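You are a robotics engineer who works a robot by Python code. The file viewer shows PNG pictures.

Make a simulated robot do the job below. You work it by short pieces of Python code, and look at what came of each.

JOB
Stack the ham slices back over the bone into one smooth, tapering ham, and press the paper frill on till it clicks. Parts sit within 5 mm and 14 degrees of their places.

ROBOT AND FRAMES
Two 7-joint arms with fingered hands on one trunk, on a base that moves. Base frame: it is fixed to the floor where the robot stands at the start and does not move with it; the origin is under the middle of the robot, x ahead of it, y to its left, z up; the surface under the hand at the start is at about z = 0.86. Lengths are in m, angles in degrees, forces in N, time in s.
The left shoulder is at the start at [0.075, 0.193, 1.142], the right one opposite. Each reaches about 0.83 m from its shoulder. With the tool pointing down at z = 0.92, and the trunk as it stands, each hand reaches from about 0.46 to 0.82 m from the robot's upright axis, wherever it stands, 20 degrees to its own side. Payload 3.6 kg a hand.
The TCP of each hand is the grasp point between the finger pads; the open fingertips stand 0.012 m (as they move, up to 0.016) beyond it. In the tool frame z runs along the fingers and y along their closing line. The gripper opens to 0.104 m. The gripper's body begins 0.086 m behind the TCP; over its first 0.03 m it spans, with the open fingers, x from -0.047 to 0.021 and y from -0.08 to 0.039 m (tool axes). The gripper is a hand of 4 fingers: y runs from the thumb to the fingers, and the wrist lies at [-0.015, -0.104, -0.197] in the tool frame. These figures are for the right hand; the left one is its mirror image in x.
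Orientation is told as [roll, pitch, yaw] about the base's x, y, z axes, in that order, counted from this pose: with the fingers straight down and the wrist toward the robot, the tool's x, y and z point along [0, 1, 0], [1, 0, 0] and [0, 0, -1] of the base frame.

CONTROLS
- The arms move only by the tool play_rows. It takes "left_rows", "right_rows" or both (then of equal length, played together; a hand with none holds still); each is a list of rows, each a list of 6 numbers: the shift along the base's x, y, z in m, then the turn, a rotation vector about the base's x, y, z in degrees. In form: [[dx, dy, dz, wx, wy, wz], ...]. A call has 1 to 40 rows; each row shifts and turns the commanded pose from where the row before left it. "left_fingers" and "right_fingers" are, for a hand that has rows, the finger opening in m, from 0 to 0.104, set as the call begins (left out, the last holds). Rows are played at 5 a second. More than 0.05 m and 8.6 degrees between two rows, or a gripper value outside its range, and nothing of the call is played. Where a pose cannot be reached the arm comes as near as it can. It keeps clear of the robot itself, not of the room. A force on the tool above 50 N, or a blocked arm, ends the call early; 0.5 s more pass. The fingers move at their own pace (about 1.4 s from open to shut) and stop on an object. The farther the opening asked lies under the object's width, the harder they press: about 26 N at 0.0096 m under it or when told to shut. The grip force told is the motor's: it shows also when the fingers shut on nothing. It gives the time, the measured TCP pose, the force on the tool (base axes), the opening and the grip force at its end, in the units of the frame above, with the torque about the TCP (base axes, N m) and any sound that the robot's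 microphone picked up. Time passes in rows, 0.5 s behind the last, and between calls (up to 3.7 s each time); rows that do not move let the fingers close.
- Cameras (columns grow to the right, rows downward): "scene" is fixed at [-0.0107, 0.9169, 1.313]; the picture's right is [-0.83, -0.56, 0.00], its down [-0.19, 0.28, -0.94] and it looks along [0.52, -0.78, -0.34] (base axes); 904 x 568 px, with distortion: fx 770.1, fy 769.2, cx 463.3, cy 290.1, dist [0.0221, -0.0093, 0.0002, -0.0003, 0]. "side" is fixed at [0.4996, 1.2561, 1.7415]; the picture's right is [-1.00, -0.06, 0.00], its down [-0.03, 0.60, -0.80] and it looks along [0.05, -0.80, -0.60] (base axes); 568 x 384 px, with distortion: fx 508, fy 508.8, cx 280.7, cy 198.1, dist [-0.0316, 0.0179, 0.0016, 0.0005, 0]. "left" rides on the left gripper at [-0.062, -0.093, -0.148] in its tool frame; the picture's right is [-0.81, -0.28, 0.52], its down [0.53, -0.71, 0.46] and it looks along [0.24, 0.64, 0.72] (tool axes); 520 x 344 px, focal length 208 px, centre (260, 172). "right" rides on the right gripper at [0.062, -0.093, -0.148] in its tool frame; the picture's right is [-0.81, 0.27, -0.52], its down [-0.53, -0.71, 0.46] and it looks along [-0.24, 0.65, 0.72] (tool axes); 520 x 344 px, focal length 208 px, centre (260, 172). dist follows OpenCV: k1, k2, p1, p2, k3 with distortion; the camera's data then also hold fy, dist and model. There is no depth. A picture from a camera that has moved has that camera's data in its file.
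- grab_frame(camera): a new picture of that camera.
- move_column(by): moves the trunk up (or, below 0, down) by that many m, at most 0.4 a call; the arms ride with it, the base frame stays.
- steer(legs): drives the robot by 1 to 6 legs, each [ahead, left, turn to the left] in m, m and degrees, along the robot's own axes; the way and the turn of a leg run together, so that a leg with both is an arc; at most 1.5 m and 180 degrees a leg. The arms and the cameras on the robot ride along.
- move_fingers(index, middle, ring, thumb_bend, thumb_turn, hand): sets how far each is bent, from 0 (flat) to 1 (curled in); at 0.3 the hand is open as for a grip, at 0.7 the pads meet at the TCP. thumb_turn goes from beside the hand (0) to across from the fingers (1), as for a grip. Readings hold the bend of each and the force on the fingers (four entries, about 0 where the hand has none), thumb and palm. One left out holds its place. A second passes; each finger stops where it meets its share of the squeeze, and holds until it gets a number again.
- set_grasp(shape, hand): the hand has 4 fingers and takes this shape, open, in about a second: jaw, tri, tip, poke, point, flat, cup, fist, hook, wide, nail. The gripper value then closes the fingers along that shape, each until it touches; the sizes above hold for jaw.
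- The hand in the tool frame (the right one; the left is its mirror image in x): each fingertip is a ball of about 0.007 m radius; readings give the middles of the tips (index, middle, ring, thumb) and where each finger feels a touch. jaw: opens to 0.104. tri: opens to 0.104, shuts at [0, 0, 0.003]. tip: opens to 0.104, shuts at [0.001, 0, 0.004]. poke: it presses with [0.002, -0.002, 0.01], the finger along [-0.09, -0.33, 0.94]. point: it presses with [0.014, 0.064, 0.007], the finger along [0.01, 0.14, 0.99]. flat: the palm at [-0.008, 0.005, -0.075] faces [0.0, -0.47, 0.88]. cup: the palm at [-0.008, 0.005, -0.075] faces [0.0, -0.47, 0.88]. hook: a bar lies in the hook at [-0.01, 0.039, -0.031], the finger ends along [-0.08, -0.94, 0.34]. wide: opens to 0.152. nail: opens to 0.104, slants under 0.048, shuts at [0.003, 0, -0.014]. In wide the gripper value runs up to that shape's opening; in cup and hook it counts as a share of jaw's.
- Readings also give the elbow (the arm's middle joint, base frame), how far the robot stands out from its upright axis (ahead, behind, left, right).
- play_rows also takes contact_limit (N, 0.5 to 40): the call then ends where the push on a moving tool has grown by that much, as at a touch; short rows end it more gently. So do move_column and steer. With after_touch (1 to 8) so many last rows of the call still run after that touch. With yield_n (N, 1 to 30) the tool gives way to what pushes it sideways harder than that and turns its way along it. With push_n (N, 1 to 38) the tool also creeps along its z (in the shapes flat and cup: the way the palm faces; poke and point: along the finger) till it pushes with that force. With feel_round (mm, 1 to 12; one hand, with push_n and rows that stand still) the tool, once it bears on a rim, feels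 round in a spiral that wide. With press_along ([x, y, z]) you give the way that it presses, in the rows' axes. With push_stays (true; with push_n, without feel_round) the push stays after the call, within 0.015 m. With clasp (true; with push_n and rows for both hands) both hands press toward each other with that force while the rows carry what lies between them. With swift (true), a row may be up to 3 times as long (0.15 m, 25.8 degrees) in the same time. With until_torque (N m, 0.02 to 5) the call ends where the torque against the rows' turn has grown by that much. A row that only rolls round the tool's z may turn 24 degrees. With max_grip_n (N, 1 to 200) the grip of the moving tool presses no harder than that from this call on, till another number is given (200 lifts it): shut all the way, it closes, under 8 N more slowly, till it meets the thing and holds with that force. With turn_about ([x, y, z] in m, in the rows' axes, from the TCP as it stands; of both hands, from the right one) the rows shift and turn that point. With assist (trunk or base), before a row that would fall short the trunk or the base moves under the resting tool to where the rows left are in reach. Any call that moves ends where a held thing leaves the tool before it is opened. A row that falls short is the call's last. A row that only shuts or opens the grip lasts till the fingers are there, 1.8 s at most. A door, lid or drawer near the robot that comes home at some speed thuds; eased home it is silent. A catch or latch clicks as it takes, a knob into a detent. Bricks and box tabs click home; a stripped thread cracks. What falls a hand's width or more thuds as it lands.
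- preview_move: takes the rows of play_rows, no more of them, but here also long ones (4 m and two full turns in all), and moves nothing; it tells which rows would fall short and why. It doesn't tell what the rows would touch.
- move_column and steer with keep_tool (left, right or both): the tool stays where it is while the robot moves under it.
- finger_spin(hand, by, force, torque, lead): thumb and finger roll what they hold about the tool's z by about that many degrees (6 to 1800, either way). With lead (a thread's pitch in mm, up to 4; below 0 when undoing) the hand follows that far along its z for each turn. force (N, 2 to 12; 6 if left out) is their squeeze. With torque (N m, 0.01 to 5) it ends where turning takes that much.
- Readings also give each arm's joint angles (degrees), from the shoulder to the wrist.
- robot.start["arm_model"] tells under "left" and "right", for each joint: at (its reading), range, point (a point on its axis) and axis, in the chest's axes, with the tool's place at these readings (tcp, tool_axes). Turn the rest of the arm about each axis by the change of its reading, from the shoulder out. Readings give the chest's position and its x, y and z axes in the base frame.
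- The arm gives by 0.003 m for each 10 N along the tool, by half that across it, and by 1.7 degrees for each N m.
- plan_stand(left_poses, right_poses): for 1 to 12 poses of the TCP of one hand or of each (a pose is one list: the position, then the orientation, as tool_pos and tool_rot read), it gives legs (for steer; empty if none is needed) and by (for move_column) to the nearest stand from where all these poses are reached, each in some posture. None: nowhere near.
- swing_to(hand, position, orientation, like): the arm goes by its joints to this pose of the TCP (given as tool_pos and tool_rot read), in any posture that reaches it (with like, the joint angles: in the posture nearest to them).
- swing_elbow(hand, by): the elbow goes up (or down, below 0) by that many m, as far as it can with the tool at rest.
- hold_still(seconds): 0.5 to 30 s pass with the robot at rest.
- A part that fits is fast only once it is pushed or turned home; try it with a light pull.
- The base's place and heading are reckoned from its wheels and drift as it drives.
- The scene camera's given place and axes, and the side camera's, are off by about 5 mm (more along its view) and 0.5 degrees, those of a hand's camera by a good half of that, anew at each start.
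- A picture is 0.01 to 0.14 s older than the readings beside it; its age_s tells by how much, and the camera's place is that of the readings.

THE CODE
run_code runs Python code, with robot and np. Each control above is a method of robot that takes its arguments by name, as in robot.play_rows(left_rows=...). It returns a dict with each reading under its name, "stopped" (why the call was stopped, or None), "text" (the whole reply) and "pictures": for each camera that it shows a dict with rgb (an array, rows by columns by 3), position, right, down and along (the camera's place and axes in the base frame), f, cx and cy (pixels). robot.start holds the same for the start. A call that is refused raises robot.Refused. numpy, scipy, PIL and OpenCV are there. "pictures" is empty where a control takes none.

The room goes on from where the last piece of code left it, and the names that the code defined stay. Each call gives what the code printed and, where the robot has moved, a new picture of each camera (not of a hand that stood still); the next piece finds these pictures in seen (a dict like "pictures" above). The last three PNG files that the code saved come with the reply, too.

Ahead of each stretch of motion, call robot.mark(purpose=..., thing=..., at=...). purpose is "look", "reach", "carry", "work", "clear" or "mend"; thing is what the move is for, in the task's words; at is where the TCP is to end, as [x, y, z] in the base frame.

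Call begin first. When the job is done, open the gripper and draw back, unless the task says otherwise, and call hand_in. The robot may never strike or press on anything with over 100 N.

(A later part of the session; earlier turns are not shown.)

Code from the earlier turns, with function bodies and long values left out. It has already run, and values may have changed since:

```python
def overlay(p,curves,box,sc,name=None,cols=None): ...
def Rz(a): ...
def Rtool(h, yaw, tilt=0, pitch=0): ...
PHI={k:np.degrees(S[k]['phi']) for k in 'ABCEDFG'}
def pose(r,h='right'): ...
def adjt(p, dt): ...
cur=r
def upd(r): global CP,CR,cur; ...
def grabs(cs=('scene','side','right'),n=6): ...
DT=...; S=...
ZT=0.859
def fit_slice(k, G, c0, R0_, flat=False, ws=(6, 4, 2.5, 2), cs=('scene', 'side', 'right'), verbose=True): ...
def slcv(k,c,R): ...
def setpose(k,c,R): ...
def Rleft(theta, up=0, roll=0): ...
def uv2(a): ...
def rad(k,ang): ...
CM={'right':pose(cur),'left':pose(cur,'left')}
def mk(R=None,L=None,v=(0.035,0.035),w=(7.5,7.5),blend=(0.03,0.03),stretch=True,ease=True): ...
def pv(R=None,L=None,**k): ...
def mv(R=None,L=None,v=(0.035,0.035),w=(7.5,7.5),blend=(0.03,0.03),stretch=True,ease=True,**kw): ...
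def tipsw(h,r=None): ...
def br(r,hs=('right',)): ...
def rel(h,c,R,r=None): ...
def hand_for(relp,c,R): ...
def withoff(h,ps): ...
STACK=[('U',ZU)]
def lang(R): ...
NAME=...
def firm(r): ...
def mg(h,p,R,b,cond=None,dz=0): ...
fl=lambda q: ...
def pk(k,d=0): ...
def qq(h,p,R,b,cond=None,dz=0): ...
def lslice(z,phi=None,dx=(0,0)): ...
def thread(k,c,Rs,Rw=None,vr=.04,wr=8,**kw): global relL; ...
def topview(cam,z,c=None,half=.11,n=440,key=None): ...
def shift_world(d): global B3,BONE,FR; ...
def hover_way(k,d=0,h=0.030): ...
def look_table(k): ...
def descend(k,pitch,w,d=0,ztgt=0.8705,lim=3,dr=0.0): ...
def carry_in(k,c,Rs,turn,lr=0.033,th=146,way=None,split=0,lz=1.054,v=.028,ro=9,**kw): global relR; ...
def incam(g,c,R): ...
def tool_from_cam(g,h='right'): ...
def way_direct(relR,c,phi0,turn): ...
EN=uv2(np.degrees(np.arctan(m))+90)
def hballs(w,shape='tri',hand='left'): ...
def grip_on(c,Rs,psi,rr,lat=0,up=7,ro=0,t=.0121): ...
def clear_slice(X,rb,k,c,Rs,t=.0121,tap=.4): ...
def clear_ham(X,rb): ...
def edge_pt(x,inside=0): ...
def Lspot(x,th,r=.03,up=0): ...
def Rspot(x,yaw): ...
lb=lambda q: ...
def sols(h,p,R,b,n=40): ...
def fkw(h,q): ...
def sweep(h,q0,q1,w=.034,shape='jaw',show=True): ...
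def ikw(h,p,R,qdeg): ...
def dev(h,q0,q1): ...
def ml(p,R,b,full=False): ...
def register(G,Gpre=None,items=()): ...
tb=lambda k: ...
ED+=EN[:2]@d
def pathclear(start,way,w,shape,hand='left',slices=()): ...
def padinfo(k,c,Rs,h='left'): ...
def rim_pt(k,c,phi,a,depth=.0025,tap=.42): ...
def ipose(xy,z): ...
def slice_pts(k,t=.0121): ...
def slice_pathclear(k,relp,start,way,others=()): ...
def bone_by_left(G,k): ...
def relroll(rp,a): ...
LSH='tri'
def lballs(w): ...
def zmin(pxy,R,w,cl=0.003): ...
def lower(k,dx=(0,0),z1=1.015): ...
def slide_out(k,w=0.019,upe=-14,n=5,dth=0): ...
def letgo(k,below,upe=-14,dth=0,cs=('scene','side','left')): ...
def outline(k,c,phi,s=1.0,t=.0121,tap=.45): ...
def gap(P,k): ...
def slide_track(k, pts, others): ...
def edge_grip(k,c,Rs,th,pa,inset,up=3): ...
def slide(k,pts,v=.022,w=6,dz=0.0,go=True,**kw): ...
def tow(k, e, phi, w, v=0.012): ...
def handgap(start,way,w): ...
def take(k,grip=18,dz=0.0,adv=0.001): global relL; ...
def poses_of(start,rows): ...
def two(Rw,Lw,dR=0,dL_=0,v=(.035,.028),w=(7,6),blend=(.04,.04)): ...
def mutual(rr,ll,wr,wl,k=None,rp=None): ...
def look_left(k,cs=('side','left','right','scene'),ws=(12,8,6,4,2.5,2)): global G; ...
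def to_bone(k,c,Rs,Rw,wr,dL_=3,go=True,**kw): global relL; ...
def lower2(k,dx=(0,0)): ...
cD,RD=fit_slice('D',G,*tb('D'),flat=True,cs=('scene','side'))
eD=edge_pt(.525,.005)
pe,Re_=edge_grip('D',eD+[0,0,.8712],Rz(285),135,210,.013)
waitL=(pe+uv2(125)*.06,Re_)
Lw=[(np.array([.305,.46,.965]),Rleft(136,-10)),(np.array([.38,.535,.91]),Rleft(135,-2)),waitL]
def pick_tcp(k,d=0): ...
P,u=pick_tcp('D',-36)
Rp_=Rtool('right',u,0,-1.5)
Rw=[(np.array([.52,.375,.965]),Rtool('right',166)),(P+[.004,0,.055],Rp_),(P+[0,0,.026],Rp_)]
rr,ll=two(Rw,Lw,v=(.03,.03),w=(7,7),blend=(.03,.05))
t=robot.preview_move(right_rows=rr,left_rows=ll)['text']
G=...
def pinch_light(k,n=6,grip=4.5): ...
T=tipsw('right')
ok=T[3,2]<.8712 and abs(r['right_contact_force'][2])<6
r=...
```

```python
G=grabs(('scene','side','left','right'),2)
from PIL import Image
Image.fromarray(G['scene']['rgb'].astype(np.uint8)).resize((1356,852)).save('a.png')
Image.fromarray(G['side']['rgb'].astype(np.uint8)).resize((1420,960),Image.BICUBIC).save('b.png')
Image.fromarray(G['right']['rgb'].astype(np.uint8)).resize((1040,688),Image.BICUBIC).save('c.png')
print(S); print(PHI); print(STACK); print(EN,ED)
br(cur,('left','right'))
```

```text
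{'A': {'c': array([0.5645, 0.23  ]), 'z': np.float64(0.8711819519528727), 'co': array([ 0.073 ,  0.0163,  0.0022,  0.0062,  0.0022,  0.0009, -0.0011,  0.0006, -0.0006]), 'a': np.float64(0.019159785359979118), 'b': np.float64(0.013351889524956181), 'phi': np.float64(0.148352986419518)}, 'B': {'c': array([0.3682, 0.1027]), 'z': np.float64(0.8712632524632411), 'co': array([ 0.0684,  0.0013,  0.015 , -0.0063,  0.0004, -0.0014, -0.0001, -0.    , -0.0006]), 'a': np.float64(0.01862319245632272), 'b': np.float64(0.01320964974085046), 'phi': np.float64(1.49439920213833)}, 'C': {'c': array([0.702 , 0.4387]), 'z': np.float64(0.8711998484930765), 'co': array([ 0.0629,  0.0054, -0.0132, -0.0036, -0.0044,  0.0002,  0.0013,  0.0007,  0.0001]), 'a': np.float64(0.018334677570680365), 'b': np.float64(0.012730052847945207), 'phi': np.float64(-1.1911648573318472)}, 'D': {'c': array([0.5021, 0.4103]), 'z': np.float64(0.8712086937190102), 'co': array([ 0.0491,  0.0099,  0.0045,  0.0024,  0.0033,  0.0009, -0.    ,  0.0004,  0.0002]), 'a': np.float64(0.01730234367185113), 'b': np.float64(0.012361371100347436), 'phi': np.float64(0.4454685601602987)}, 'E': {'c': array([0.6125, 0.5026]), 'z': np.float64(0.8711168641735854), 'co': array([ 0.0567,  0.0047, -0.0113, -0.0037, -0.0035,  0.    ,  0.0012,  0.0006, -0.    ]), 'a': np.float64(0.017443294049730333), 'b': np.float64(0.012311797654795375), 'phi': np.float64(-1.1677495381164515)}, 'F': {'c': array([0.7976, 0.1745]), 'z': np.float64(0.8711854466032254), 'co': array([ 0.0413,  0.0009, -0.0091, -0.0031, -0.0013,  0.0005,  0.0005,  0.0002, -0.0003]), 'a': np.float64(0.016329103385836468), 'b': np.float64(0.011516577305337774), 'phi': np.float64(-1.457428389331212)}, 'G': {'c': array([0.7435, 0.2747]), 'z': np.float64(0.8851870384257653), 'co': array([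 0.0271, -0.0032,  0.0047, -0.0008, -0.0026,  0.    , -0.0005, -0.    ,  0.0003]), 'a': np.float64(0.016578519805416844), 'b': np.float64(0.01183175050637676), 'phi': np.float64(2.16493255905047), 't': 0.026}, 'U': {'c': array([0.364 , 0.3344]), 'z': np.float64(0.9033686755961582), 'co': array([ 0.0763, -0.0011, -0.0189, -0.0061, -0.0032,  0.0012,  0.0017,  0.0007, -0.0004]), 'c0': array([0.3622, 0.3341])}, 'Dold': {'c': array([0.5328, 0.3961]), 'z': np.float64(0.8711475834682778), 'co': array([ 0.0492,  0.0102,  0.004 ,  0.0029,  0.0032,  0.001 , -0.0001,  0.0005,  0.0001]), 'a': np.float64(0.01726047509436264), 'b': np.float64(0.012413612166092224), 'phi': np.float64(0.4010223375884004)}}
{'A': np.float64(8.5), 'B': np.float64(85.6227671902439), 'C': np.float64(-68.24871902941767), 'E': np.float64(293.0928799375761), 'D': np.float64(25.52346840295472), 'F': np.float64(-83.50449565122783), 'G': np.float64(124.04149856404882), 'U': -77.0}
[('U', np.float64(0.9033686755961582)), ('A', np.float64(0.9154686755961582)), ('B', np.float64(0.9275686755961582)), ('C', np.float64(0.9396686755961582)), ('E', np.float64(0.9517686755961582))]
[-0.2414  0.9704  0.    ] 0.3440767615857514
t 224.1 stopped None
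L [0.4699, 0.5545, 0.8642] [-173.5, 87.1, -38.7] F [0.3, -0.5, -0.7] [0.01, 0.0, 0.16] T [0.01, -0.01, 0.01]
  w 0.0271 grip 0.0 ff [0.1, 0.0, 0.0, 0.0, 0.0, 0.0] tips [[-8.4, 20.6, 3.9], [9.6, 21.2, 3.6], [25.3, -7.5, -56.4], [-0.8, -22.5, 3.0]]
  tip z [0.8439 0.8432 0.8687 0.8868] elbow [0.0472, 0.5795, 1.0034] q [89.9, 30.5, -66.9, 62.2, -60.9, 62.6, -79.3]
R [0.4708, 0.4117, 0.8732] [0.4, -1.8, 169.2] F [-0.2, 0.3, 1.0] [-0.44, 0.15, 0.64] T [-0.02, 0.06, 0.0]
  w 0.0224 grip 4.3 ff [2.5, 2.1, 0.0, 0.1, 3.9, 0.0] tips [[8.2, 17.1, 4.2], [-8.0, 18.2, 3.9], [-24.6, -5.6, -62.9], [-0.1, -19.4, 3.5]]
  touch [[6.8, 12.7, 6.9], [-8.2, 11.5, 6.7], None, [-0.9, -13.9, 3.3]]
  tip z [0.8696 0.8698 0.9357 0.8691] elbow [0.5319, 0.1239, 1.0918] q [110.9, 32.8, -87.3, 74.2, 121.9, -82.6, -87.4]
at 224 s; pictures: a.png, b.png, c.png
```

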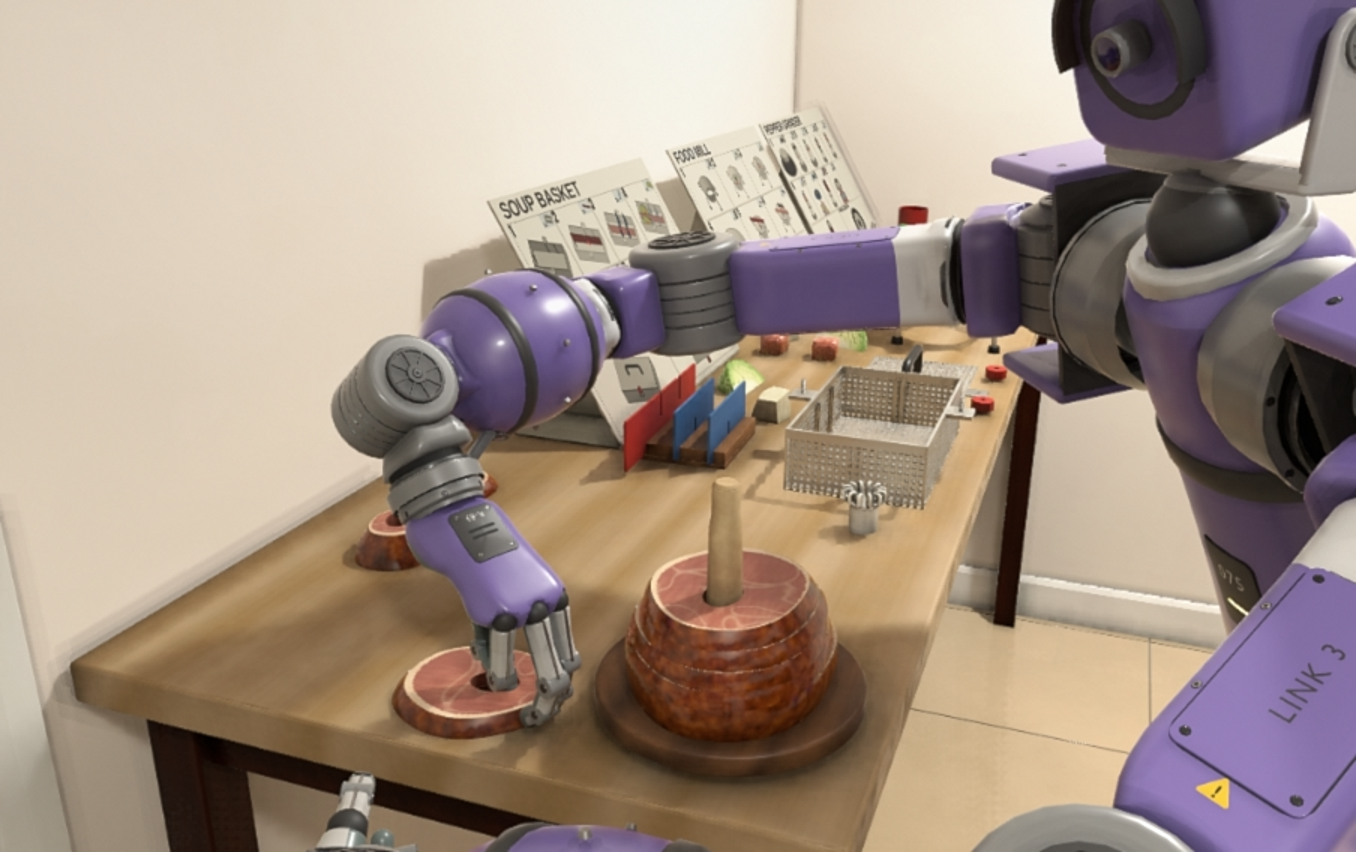

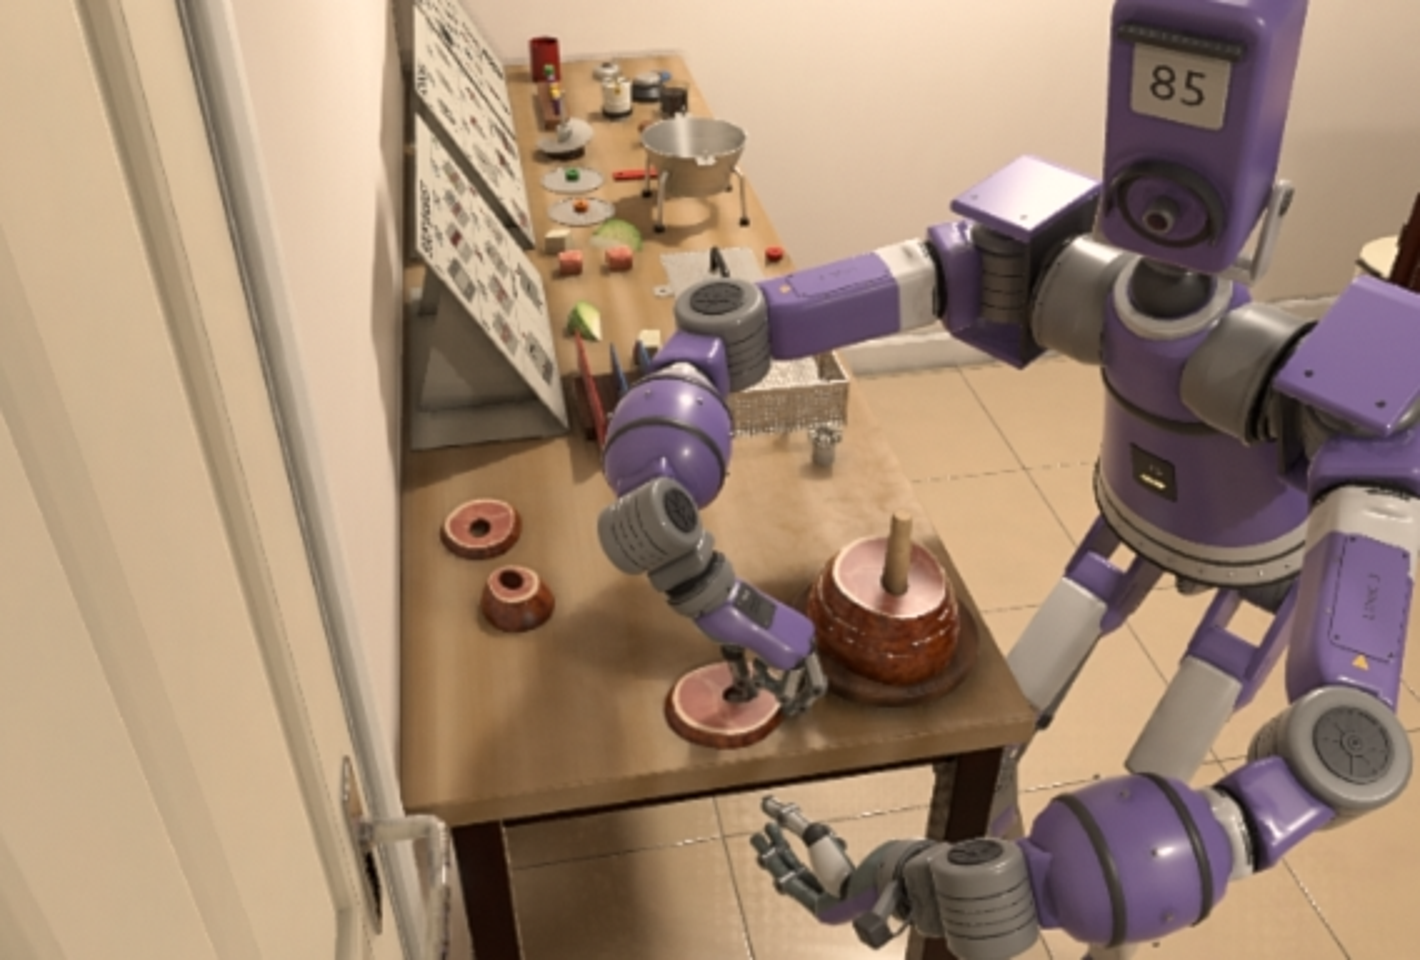

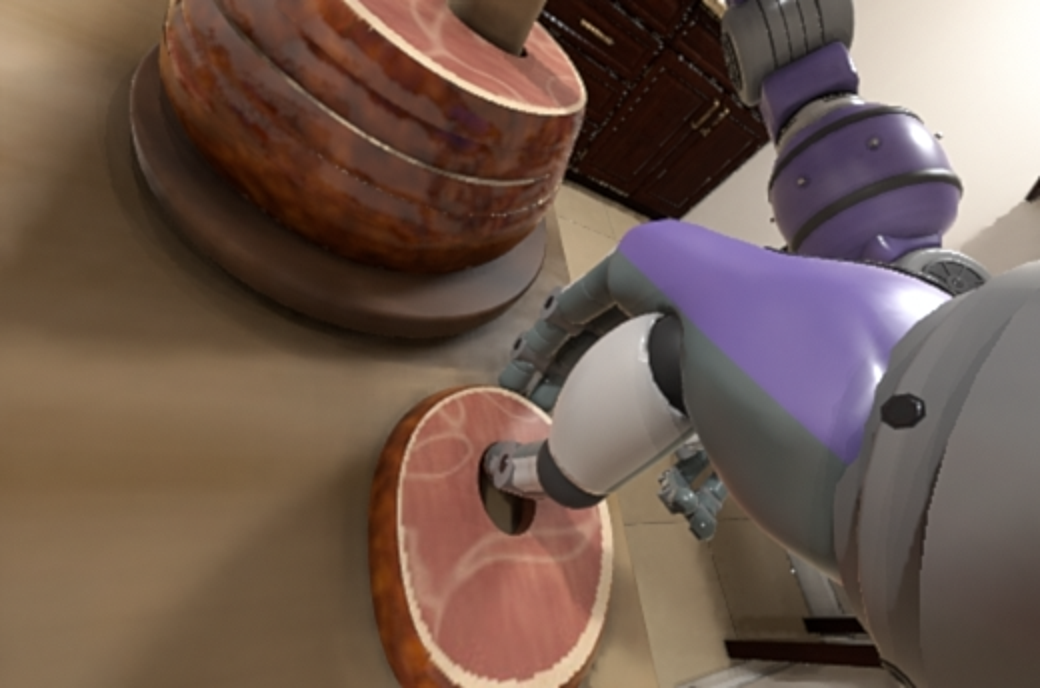

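```python
for k in 'EDFG':
    print(k,[round(rad(k,a+PHI[k])*1e3,1) for a in range(0,360,30)],S[k]['a'],S[k]['b'])
```

```text
E [73.8, 67.5, 59.5, 51.9, 47.4, 47.6, 48.5, 48.5, 48.1, 49.9, 59.1, 71.1] 0.017443294049730333 0.012311797654795375
D [63.7, 58.7, 52.0, 45.2, 40.4, 40.3, 41.6, 41.9, 41.9, 43.9, 51.4, 61.2] 0.01730234367185113 0.012361371100347436
F [53.5, 49.7, 44.0, 38.0, 33.7, 33.4, 34.6, 35.3, 35.6, 36.8, 42.5, 50.8] 0.016329103385836468 0.011516577305337774
G [35.2, 32.2, 28.3, 24.6, 21.8, 22.3, 23.9, 23.4, 22.5, 23.5, 27.7, 33.3] 0.016578519805416844 0.01183175050637676
at 224 s; pictures: none, as the robot has not moved
```

```python
e=edge_pt(.525,.043); print(e)
pts=[(0.514,0.417,10),(0.528,0.428,-35),(e[0],e[1],-74)]
print(slide_track('D',[(*S['D']['c'],PHI['D'])]+pts,['G','F']))
c,Rs=tb('D'); rl=rel('right',c,Rs)
Rw=withoff('right',[hand_for(rl,np.array([x,y,c[2]]),Rz(ph)) for x,y,ph in pts])
print(pathclear(CM['right'],Rw,.022,'tri','right'))
rr=mk(R=Rw,v=(.022,.03),w=(6,6),blend=(.04,.03))['right_rows']; print(mutual(rr,[[0]*6]*len(rr),.022,.028))
G=slide('D',pts,v=.015)
```

```text
[0.5354 0.4434 0.    ]
{'G': 141, 'F': 257, 'board': 18}
{'bone': 80.4, 'stack': 33.9, 'board': 8.4, 'table': 6.7}
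[90, 81, 74, 70, 67, 62, 57, 53, 51, 50, 48, 47, 48, 51, 55, 61, 67, 70]
rows 18 | ['every row is in reach']
t 228.0 stopped None
R [0.5427, 0.4756, 0.8742] [0.6, -2.5, 69.7] F [-1.2, -0.7, 0.9]  T [0.0, -0.03, 0.04]
  w 0.0219 grip 4.5 ff [1.4, 2.1, 0.0, 0.0, 3.8, 0.0] tips [[8.7, 16.4, 4.3], [-7.8, 16.1, 4.4], [-24.6, -5.6, -62.9], [-0.1, -19.4, 3.5]]
  touch [[7.8, 10.6, 6.9], [-7.8, 12.2, 7.1], None, [-0.6, -13.6, 2.9]]
  tip z [0.8707 0.8704 0.9365 0.8699] elbow [0.5448, 0.0804, 1.1267] q [119.7, 41.0, -101.3, 97.6, 60.8, -46.5, 45.1]
pred [0.5362 0.4449 0.8718] -73.9675177610415
D hole [0.5378 0.4434 0.8712] roll/pitch/phi [ -0.    0.  -68.1] n 91 med 0.29 inl 0.92
D hole [0.5371 0.4429 0.8726] roll/pitch/phi [ -1.3   1.  -66.4] n 88 med 0.22 inl 0.94
D hole [0.5376 0.4441 0.8712] roll/pitch/phi [ -0.    0.  -68.5] n 175 med 0.28 inl 0.95
inside edge: right cam 43.6 fixed 42.9
at 228 s; pictures: scene, right, side, b.png
```

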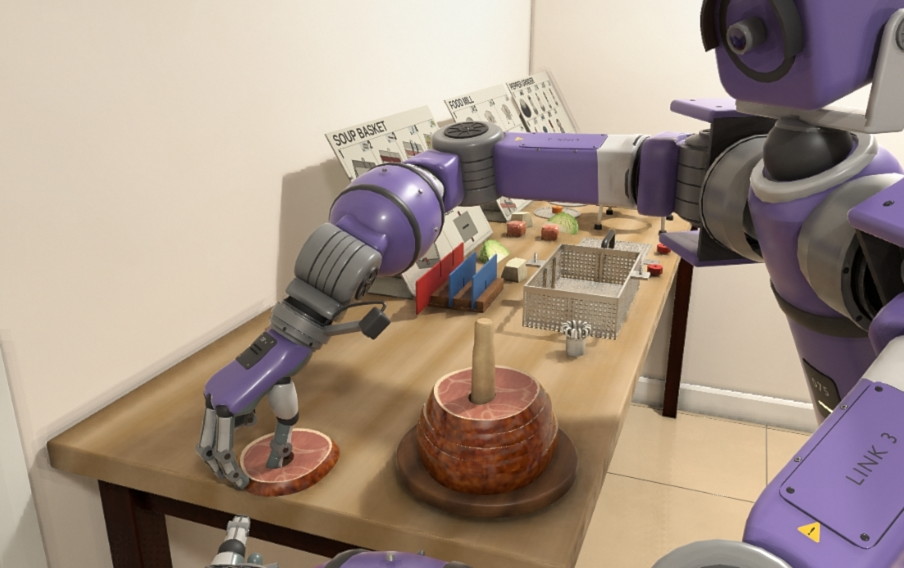

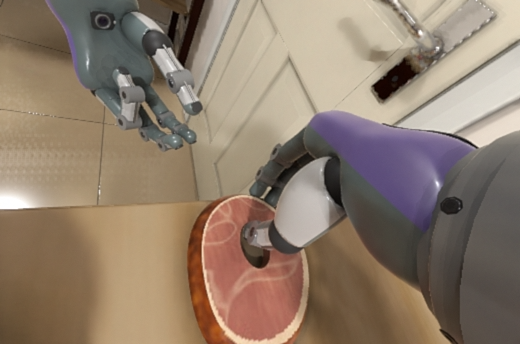

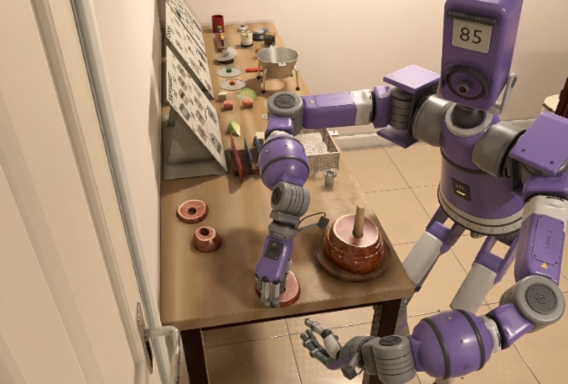

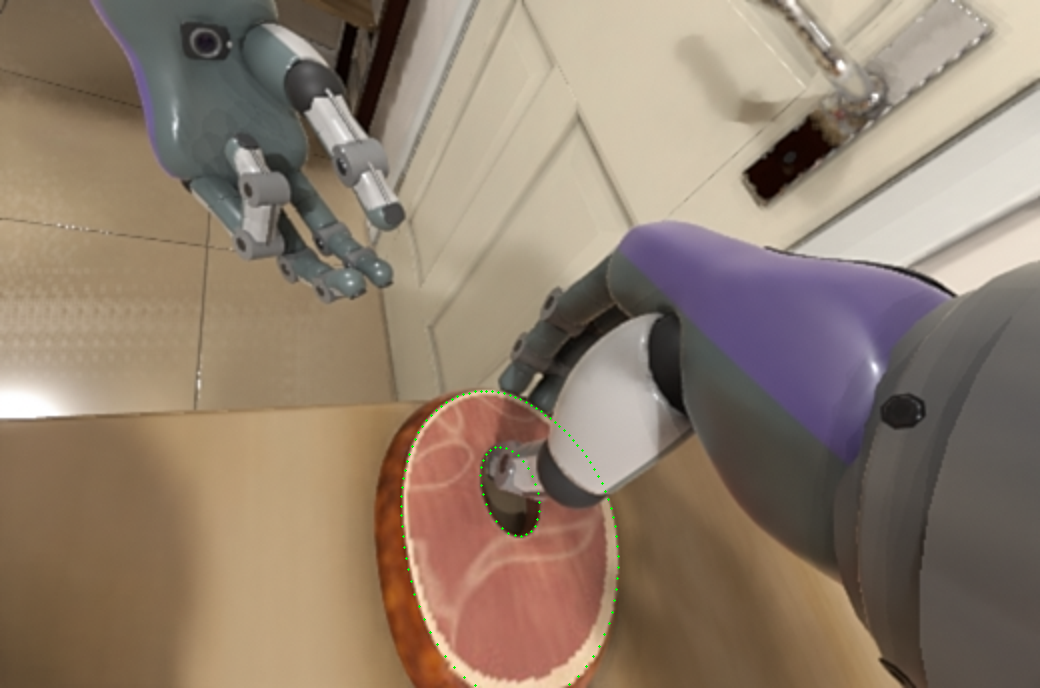

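```python
def tow2(k,e,phi,w,yaw,v=.012):
    c,Rs=tb(k); th=tipsw('right')[3]; off=(th-c)[:2]; ro=np.linalg.norm(off)+.0015; print('thumb from hole centre',ro,np.degrees(np.arctan2(off[1],off[0])))
    R=Rtool('right',yaw,0,-1.5); p0,R0_=pose(cur,'right')
    pend=np.array([*(e[:2]+uv2(phi+180)[:2]*ro),0])-R@[0,-(w/2+.0078),.003]; pend[2]=p0[2]+.0005
    pm=p0+(pend-p0)*.45; pm[2]=pend[2]
    Rw=withoff('right',[(pm,R),(pend,R)])
    rows=[[0]*6]+mk(R=Rw,v=(v,.03),w=(4,6),blend=(.01,.03))['right_rows']
    t=robot.preview_move(right_rows=rows)['text']; mu=mutual(rows,[[0]*6]*len(rows),w,cur['left_gripper_width']); print(mu)
    if 'short' in t or min(mu)<20: print(t); return
    robot.mark(purpose='carry',thing=NAME[k]+' (slide it to the table edge)',at=[float(x) for x in Rw[-1][0]])
    r=upd(robot.play_rows(right_rows=rows,right_fingers=w)); CM['right']=Rw[-1]; br(r)
    G=grabs(('scene','side','right','left'),3)
    c,Rs=fit_slice(k,G,[e[0],e[1],S[k]['z']],Rz(phi),flat=True,cs=('right',),ws=(10,6,4,2.5,2)); fit_slice(k,G,c,Rs,cs=('right',))
    c2,R2=fit_slice(k,G,c,Rs,flat=True,cs=('scene','side')); c3,R3=fit_slice(k,G,c,Rs,flat=True,cs=('left',))
    overlay(adjt(G['right'],DT['right']),slcv(k,c,Rs),(0,0,520,344),2,'b.png'); overlay(adjt(G['left'],DT['left']),slcv(k,c,Rs)+[np.array([edge_pt(x)+[0,0,ZT] for x in np.arange(.4,.78,.01)])],(160,140,420,344),4,'a.png'); setpose(k,c,Rs); PHI[k]%=360
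    print('inside edge: right cam',round((ED-c[:2]@EN[:2])*1e3,1),'fixed',round((ED-c2[:2]@EN[:2])*1e3,1),'left',round((ED-c3[:2]@EN[:2])*1e3,1))
    return G
G=tow2('D',edge_pt(.527,.004),-73,.032,72)
```

```text
thumb from hole centre 0.015693621773824048 96.77478771054126
[70, 66, 58, 52, 48, 45]
t 230.5 stopped None
R [0.5316, 0.5159, 0.8731] [-0.3, -1.1, 71.7] F [-0.4, -0.3, 0.3]  T [-0.02, 0.0, 0.03]
  w 0.0332 grip 0.1 ff [0.1, 0.0, 0.0, 0.0, 0.5, 0.0] tips [[8.8, 22.5, 3.7], [-8.0, 22.8, 4.6], [-25.5, -6.4, -62.0], [0.3, -22.3, 2.6]]
  touch [None, None, None, [3.4, -16.7, 2.2]]
  tip z [0.8698 0.869  0.9351 0.8701] elbow [0.5317, 0.1283, 1.1263] q [120.1, 32.3, -101.7, 88.6, 65.4, -46.6, 40.9]
D hole [0.5274 0.4819 0.8712] roll/pitch/phi [ -0.    0.  -71.3] n 77 med 0.27 inl 0.86
D hole [0.527  0.4815 0.8719] roll/pitch/phi [ -1.4   1.1 -68.3] n 74 med 0.22 inl 0.95
D hole [0.5287 0.4834 0.8712] roll/pitch/phi [ -0.    0.  -70.9] n 176 med 0.21 inl 0.99
D hole [0.5296 0.4818 0.8712] roll/pitch/phi [ -0.4  -1.1 -72.7] n 87 med 0.15 inl 0.91
inside edge: right cam 3.8 fixed 2.6 left 4.4
at 231 s; pictures: scene, right, side, b.png, a.png
```

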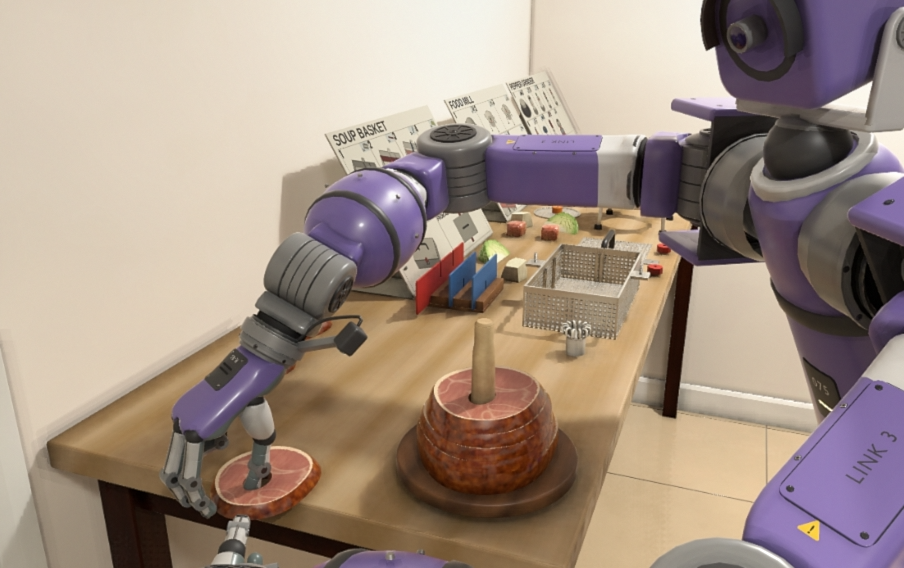

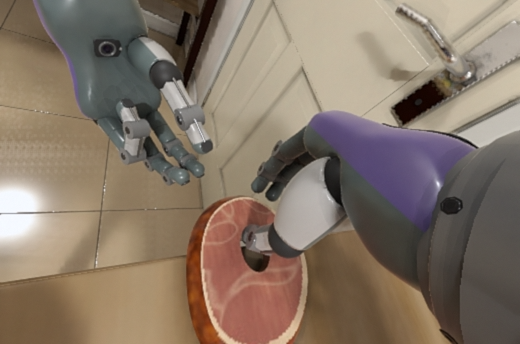

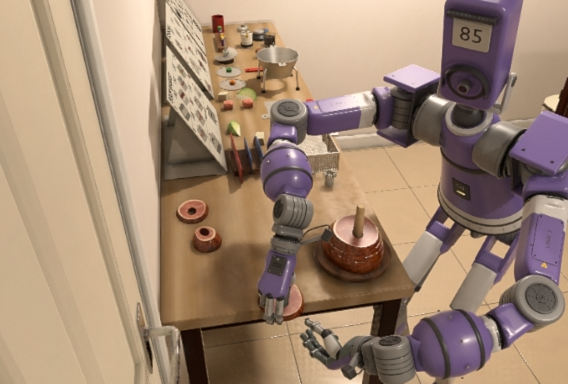

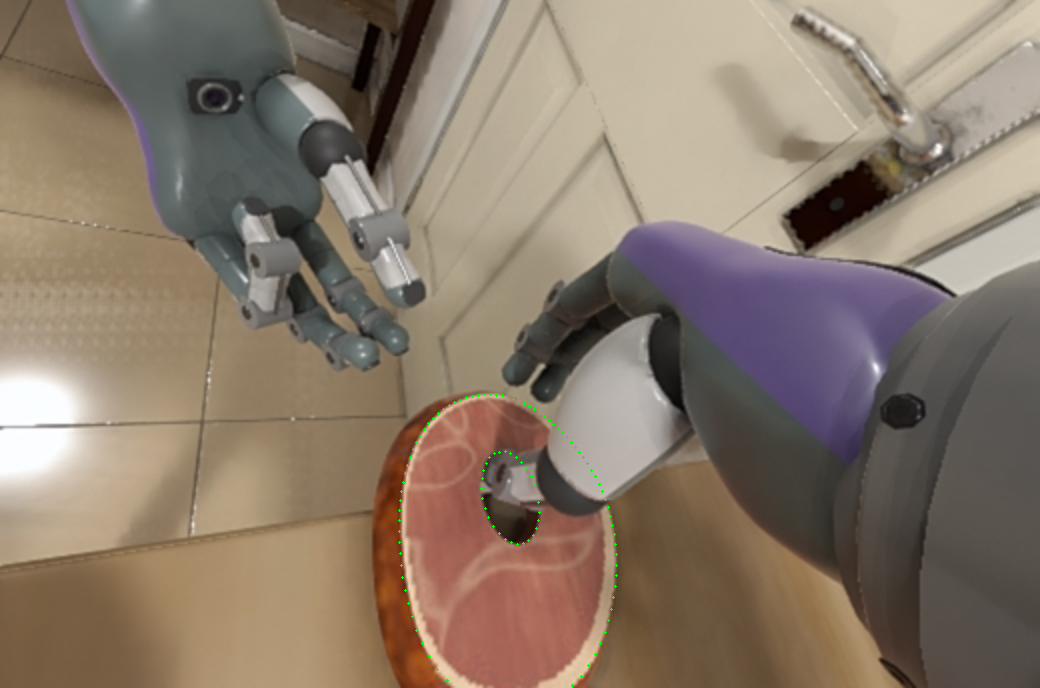

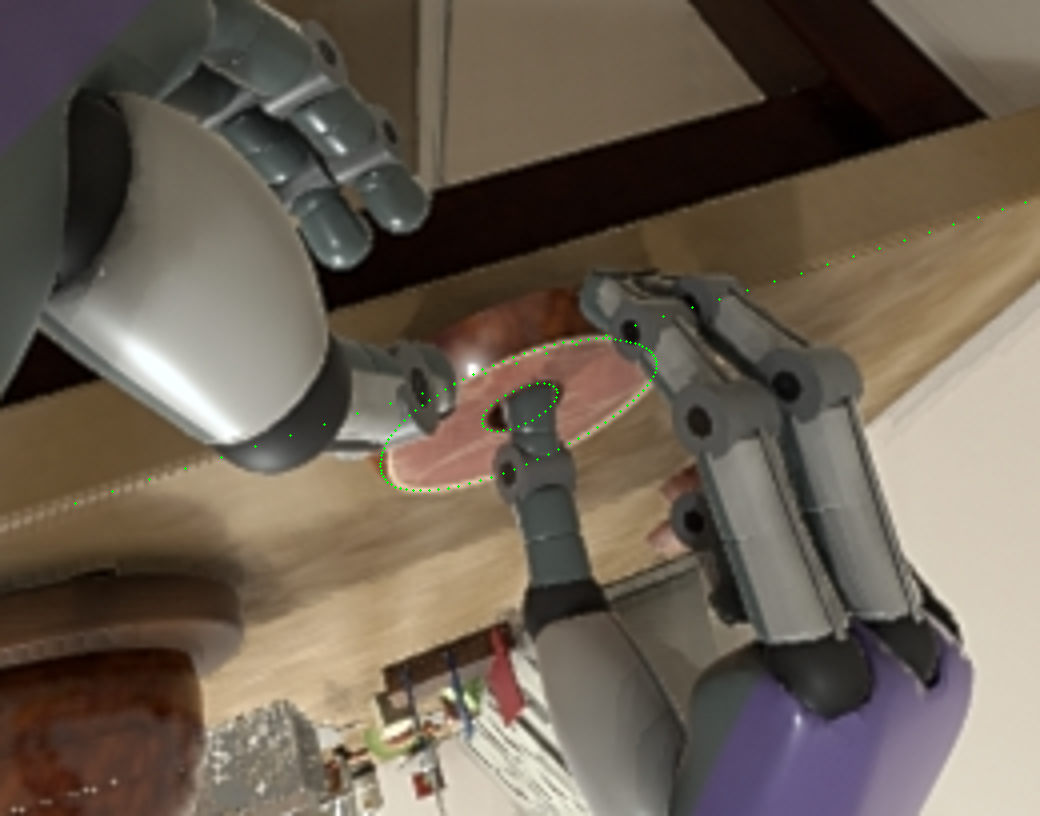

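```python
c=np.array([.528,.4822,.8712]); Rs=Rz(-71.5); LOFF=np.array([.002,-.0027,-.0008])
for th,pa,ins in [(135,206,.013),(137,208,.013),(135,206,.014),(138,210,.0135)]:
    p,R=edge_grip('D',c,Rs,th,pa,ins)
    way=[(p+uv2(th)*.02,R),(p,R)]
    print(th,pa,ins,np.round(p,4),pathclear(CM['left'],way,.028,LSH,slices=[('D',c,Rs)]),handgap(CM['left'],way,.028),'closed',pathclear((p,R),[(p+[0,0,.0001],R)],.008,LSH))
```

```text
135 206 0.013 [0.5053 0.5053 0.865 ] {'bone': 179.5, 'stack': 133.9, 'board': 100.9, 'table': 8.3, 'D': 7.8} 5.6 closed {'bone': 179.5, 'stack': 133.9, 'board': 100.9, 'table': 8.7}
137 208 0.013 [0.5045 0.5044 0.865 ] {'bone': 177.0, 'stack': 131.3, 'board': 98.4, 'table': 7.5, 'D': 7.8} 5.6 closed {'bone': 177.0, 'stack': 131.3, 'board': 98.4, 'table': 7.9}
135 206 0.014 [0.506  0.5045 0.865 ] {'bone': 179.3, 'stack': 133.6, 'board': 100.6, 'table': 7.4, 'D': 7.8} 4.6 closed {'bone': 179.3, 'stack': 133.6, 'board': 100.6, 'table': 7.8}
138 210 0.0135 [0.5042 0.5033 0.865 ] {'bone': 175.2, 'stack': 129.5, 'board': 96.5, 'table': 6.4, 'D': 7.8} 5.1 closed {'bone': 175.2, 'stack': 129.5, 'board': 96.5, 'table': 6.8}
at 231 s; pictures: none, as the robot has not moved
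```

```python
p,R=edge_grip('D',c,Rs,137,208,.013); p=p-LOFF
Lw=withoff('left',[(p+uv2(137)*.02,R),(p,R)])
if pv(L=Lw,v=(.03,.010),w=(7,3),blend=(.03,.004)):
    robot.mark(purpose='reach',thing=NAME['D'],at=[float(v) for v in Lw[-1][0]])
    r=mv(L=Lw,v=(.03,.010),w=(7,3),blend=(.03,.004),contact_limit=3); br(r,('left','right'))
    G=grabs(('scene','side','right','left'),3)
    c1,R1=fit_slice('D',G,c,Rs,flat=True,cs=('right','scene','side')); c2,R2=fit_slice('D',G,c,Rs,flat=True,cs=('left',)); padinfo('D',c1,R1); padinfo('D',c2,R2)
    overlay(adjt(G['right'],DT['right']),slcv('D',c1,R1),(130,120,330,320),5,'a.png'); overlay(adjt(G['left'],DT['left']),slcv('D',c2,R2),(180,140,380,300),5,'b.png')
```

```text
rows 7 | ['every row is in reach']
t 233.2 stopped None
L [0.502, 0.5059, 0.8642] [175.5, 87.0, -47.6] F [-0.5, 0.6, 0.0]  T [0.0, -0.02, -0.02]
  w 0.0271 grip 0.1 ff [0.0, 0.1, 0.1, 0.0, 0.0, 0.0] tips [[-8.4, 20.6, 3.9], [9.6, 21.2, 3.6], [25.3, -7.5, -56.4], [-0.8, -22.5, 3.0]]
  tip z [0.8438 0.8433 0.8689 0.8868] elbow [0.0621, 0.5734, 0.9977] q [89.9, 27.8, -69.6, 69.0, -65.5, 54.5, -69.2]
R [0.5316, 0.5159, 0.8731] [-0.4, -1.2, 71.8] F [0.1, 0.4, -0.1]  T [-0.01, 0.03, 0.01]
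  w 0.0305 grip 0.1 ff [0.0, 0.0, 0.0, 0.1, 0.2, 0.0] tips [[8.8, 22.5, 3.7], [-8.0, 22.8, 4.6], [-25.5, -6.4, -62.0], [0.0, -23.8, 2.8]]
  tip z [0.8698 0.869  0.9351 0.8698] elbow [0.5317, 0.1283, 1.1263] q [120.1, 32.3, -101.7, 88.6, 65.3, -46.5, 40.9]
D hole [0.5281 0.4836 0.8712] roll/pitch/phi [ -0.    0.  -71.1] n 220 med 0.4 inl 0.85
D hole [0.5287 0.481  0.8712] roll/pitch/phi [  0.   -0.  -66.7] n 64 med 0.29 inl 0.86
   index angle 195 r 30.0 inside top rim 11.8 n -27.4
   middle angle 229 r 31.6 inside top rim 10.2 n -27.9
   ring angle 224 r 94.8 inside top rim -53.0 n -2.3
   thumb angle 209 r 32.4 inside top rim 9.4 n 15.6
   hand in slice frame (psi,up,roll) [-152.     3.    -0.2]
   index angle 189 r 32.6 inside top rim 9.2 n -27.4
   middle angle 221 r 33.3 inside top rim 8.5 n -27.9
   ring angle 219 r 96.6 inside top rim -54.8 n -2.3
   thumb angle 202 r 34.7 inside top rim 7.1 n 15.6
   hand in slice frame (psi,up,roll) [-156.4    3.    -0.2]
at 233 s; pictures: scene, left, side, a.png, b.png
```

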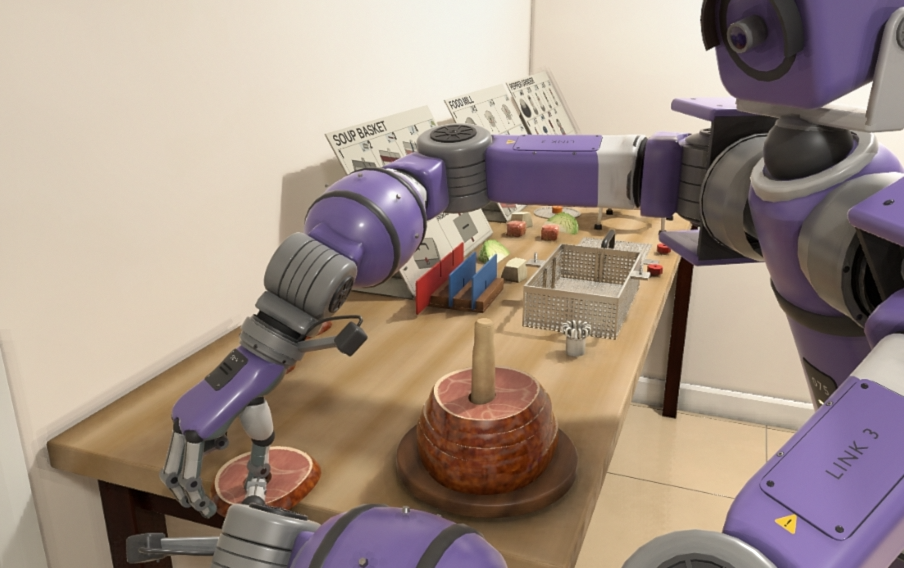

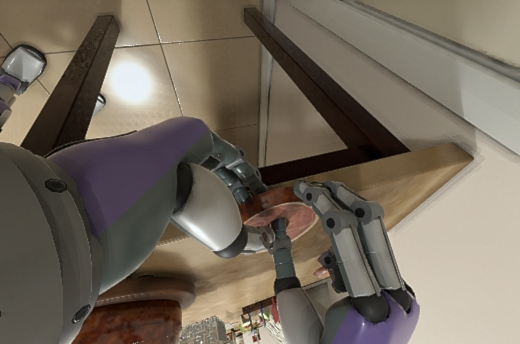

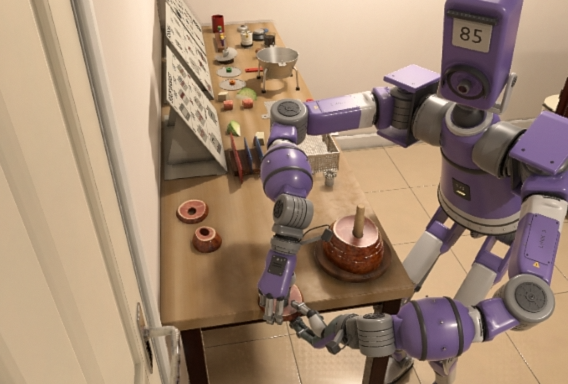

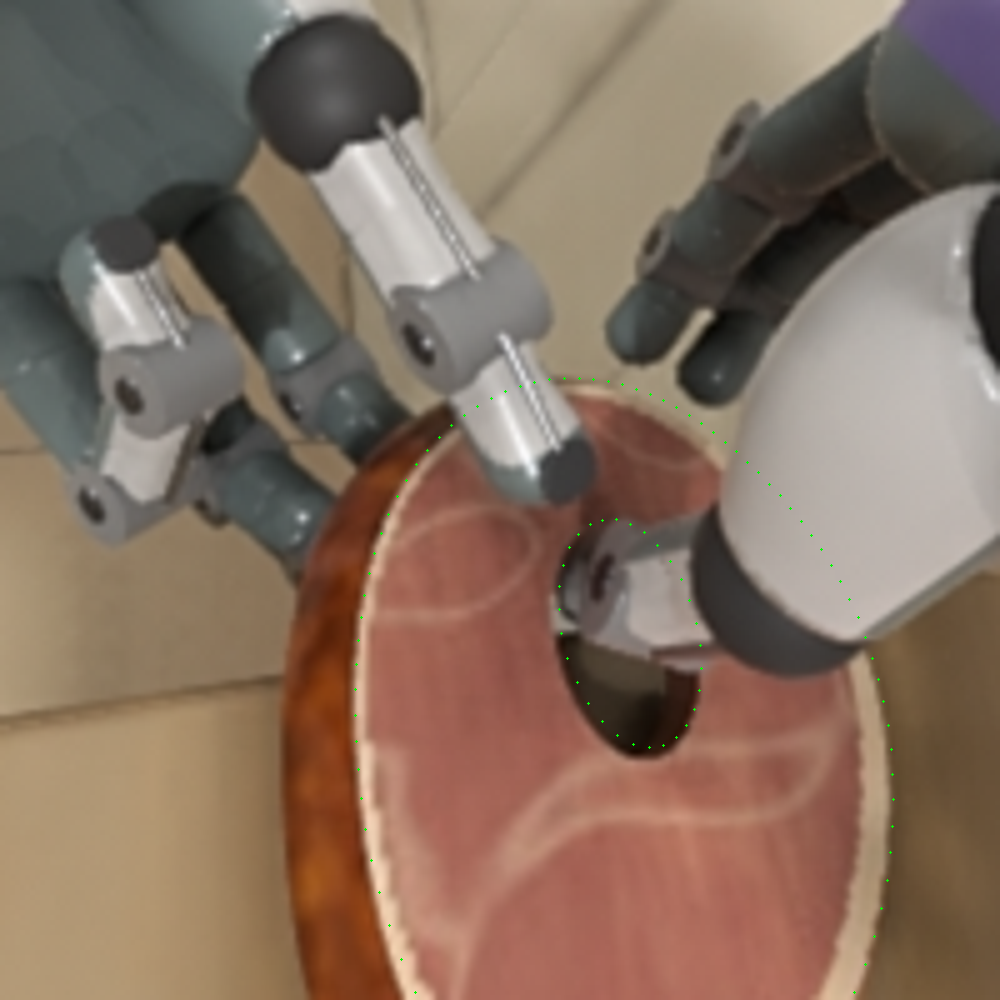

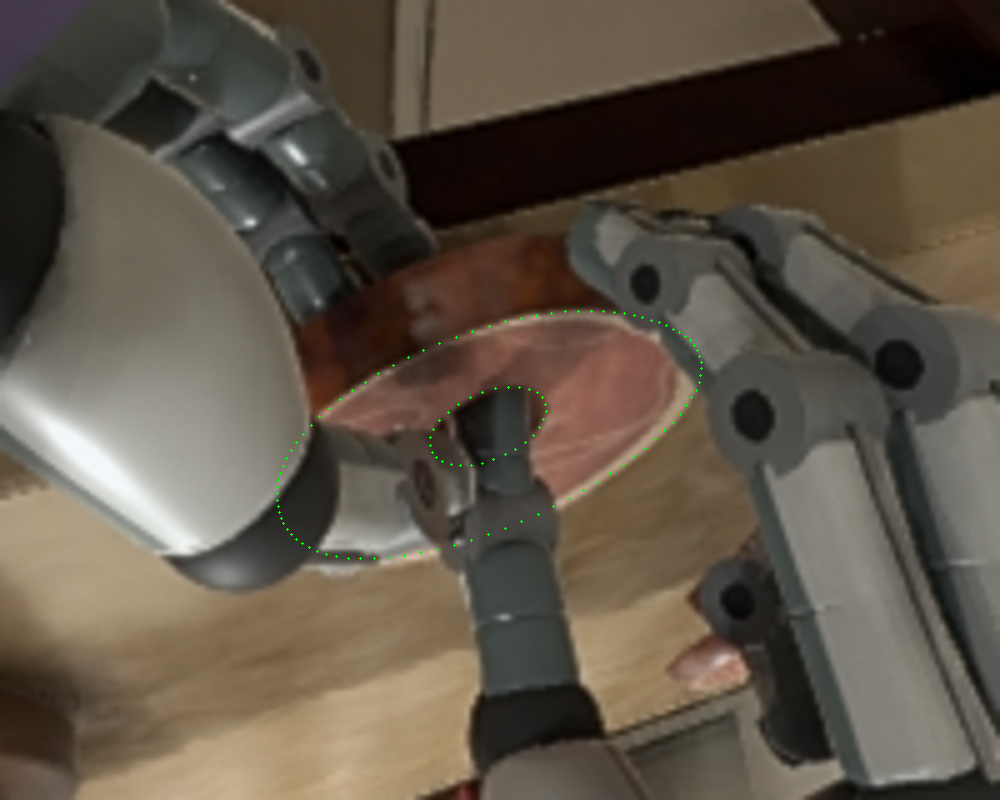

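```python
setpose('D',c,Rs); PHI['D']%=360
o=take('D',grip=17,adv=.002)
```

```text
t 234.9 stopped None
L [0.5027, 0.5047, 0.8664] [175.4, 87.2, -47.6] F [0.2, 0.6, -0.3] [-0.13, 0.14, -0.1] T [-0.02, 0.03, 0.03]
  w 0.0058 grip 17.3 ff [8.7, 7.4, 0.0, 0.1, 15.2, 0.1] tips [[-9.1, 9.3, 3.9], [8.7, 8.8, 3.8], [25.4, -7.1, -61.3], [0.0, -13.4, 3.6]]
  touch [[-7.9, 4.5, 5.3], [9.5, 4.8, 4.7], None, [0.9, -8.6, 2.0]]
  tip z [0.8573 0.8578 0.8706 0.88  ] elbow [0.0639, 0.5743, 0.9996] q [90.0, 27.7, -69.7, 69.2, -65.8, 54.3, -68.8]
t 236.2 stopped None
R [0.5281, 0.5068, 0.924] [-0.4, -1.3, 71.8] F [-0.7, -0.8, 0.1]  T [0.01, 0.01, -0.01]
  w 0.0308 grip 0.0 ff [0.1, 0.1, 0.0, 0.0, 0.1, 0.0] tips [[8.1, 22.9, 4.4], [-8.0, 22.8, 4.6], [-25.9, -6.6, -55.2], [0.2, -23.1, 3.2]]
  tip z [0.9201 0.92   0.9792 0.9203] elbow [0.5375, 0.1131, 1.1526] q [124.5, 34.9, -98.8, 93.3, 69.0, -51.9, 40.1]
L [0.5027, 0.5048, 0.8661] [175.2, 87.1, -47.7] F [1.0, 0.4, -0.2]  T [0.0, 0.06, -0.01]
  w 0.0055 grip 17.0 ff [8.9, 7.4, 0.1, 0.0, 15.5, 0.0] tips [[-9.1, 9.3, 3.9], [8.7, 8.8, 3.8], [25.0, -3.3, -65.5], [0.0, -13.4, 3.6]]
  touch [[-8.0, 3.9, 6.4], [9.4, 4.8, 3.7], None, [-0.1, -8.2, 2.2]]
  tip z [0.857  0.8575 0.8662 0.8797] elbow [0.068, 0.5734, 0.9988] q [90.0, 27.6, -69.7, 69.1, -65.7, 54.4, -68.9]
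D hole [0.5279 0.4828 0.8716] roll/pitch/phi [ -0.    0.1 -72.7] n 301 med 0.3 inl 0.92
D hole [0.5256 0.4828 0.8743] roll/pitch/phi [  0.7  -0.4 -74.9] n 87 med 0.11 inl 0.99
   index angle 193 r 29.1 inside top rim 12.7 n -17.0
   middle angle 229 r 28.9 inside top rim 12.9 n -16.3
   ring angle 226 r 100.5 inside top rim -58.6 n -6.7
   thumb angle 211 r 28.8 inside top rim 13.1 n 5.7
   hand in slice frame (psi,up,roll) [-148.     2.2   -0.6]
at 236 s; pictures: scene, right, left, side, a.png, b.png
```

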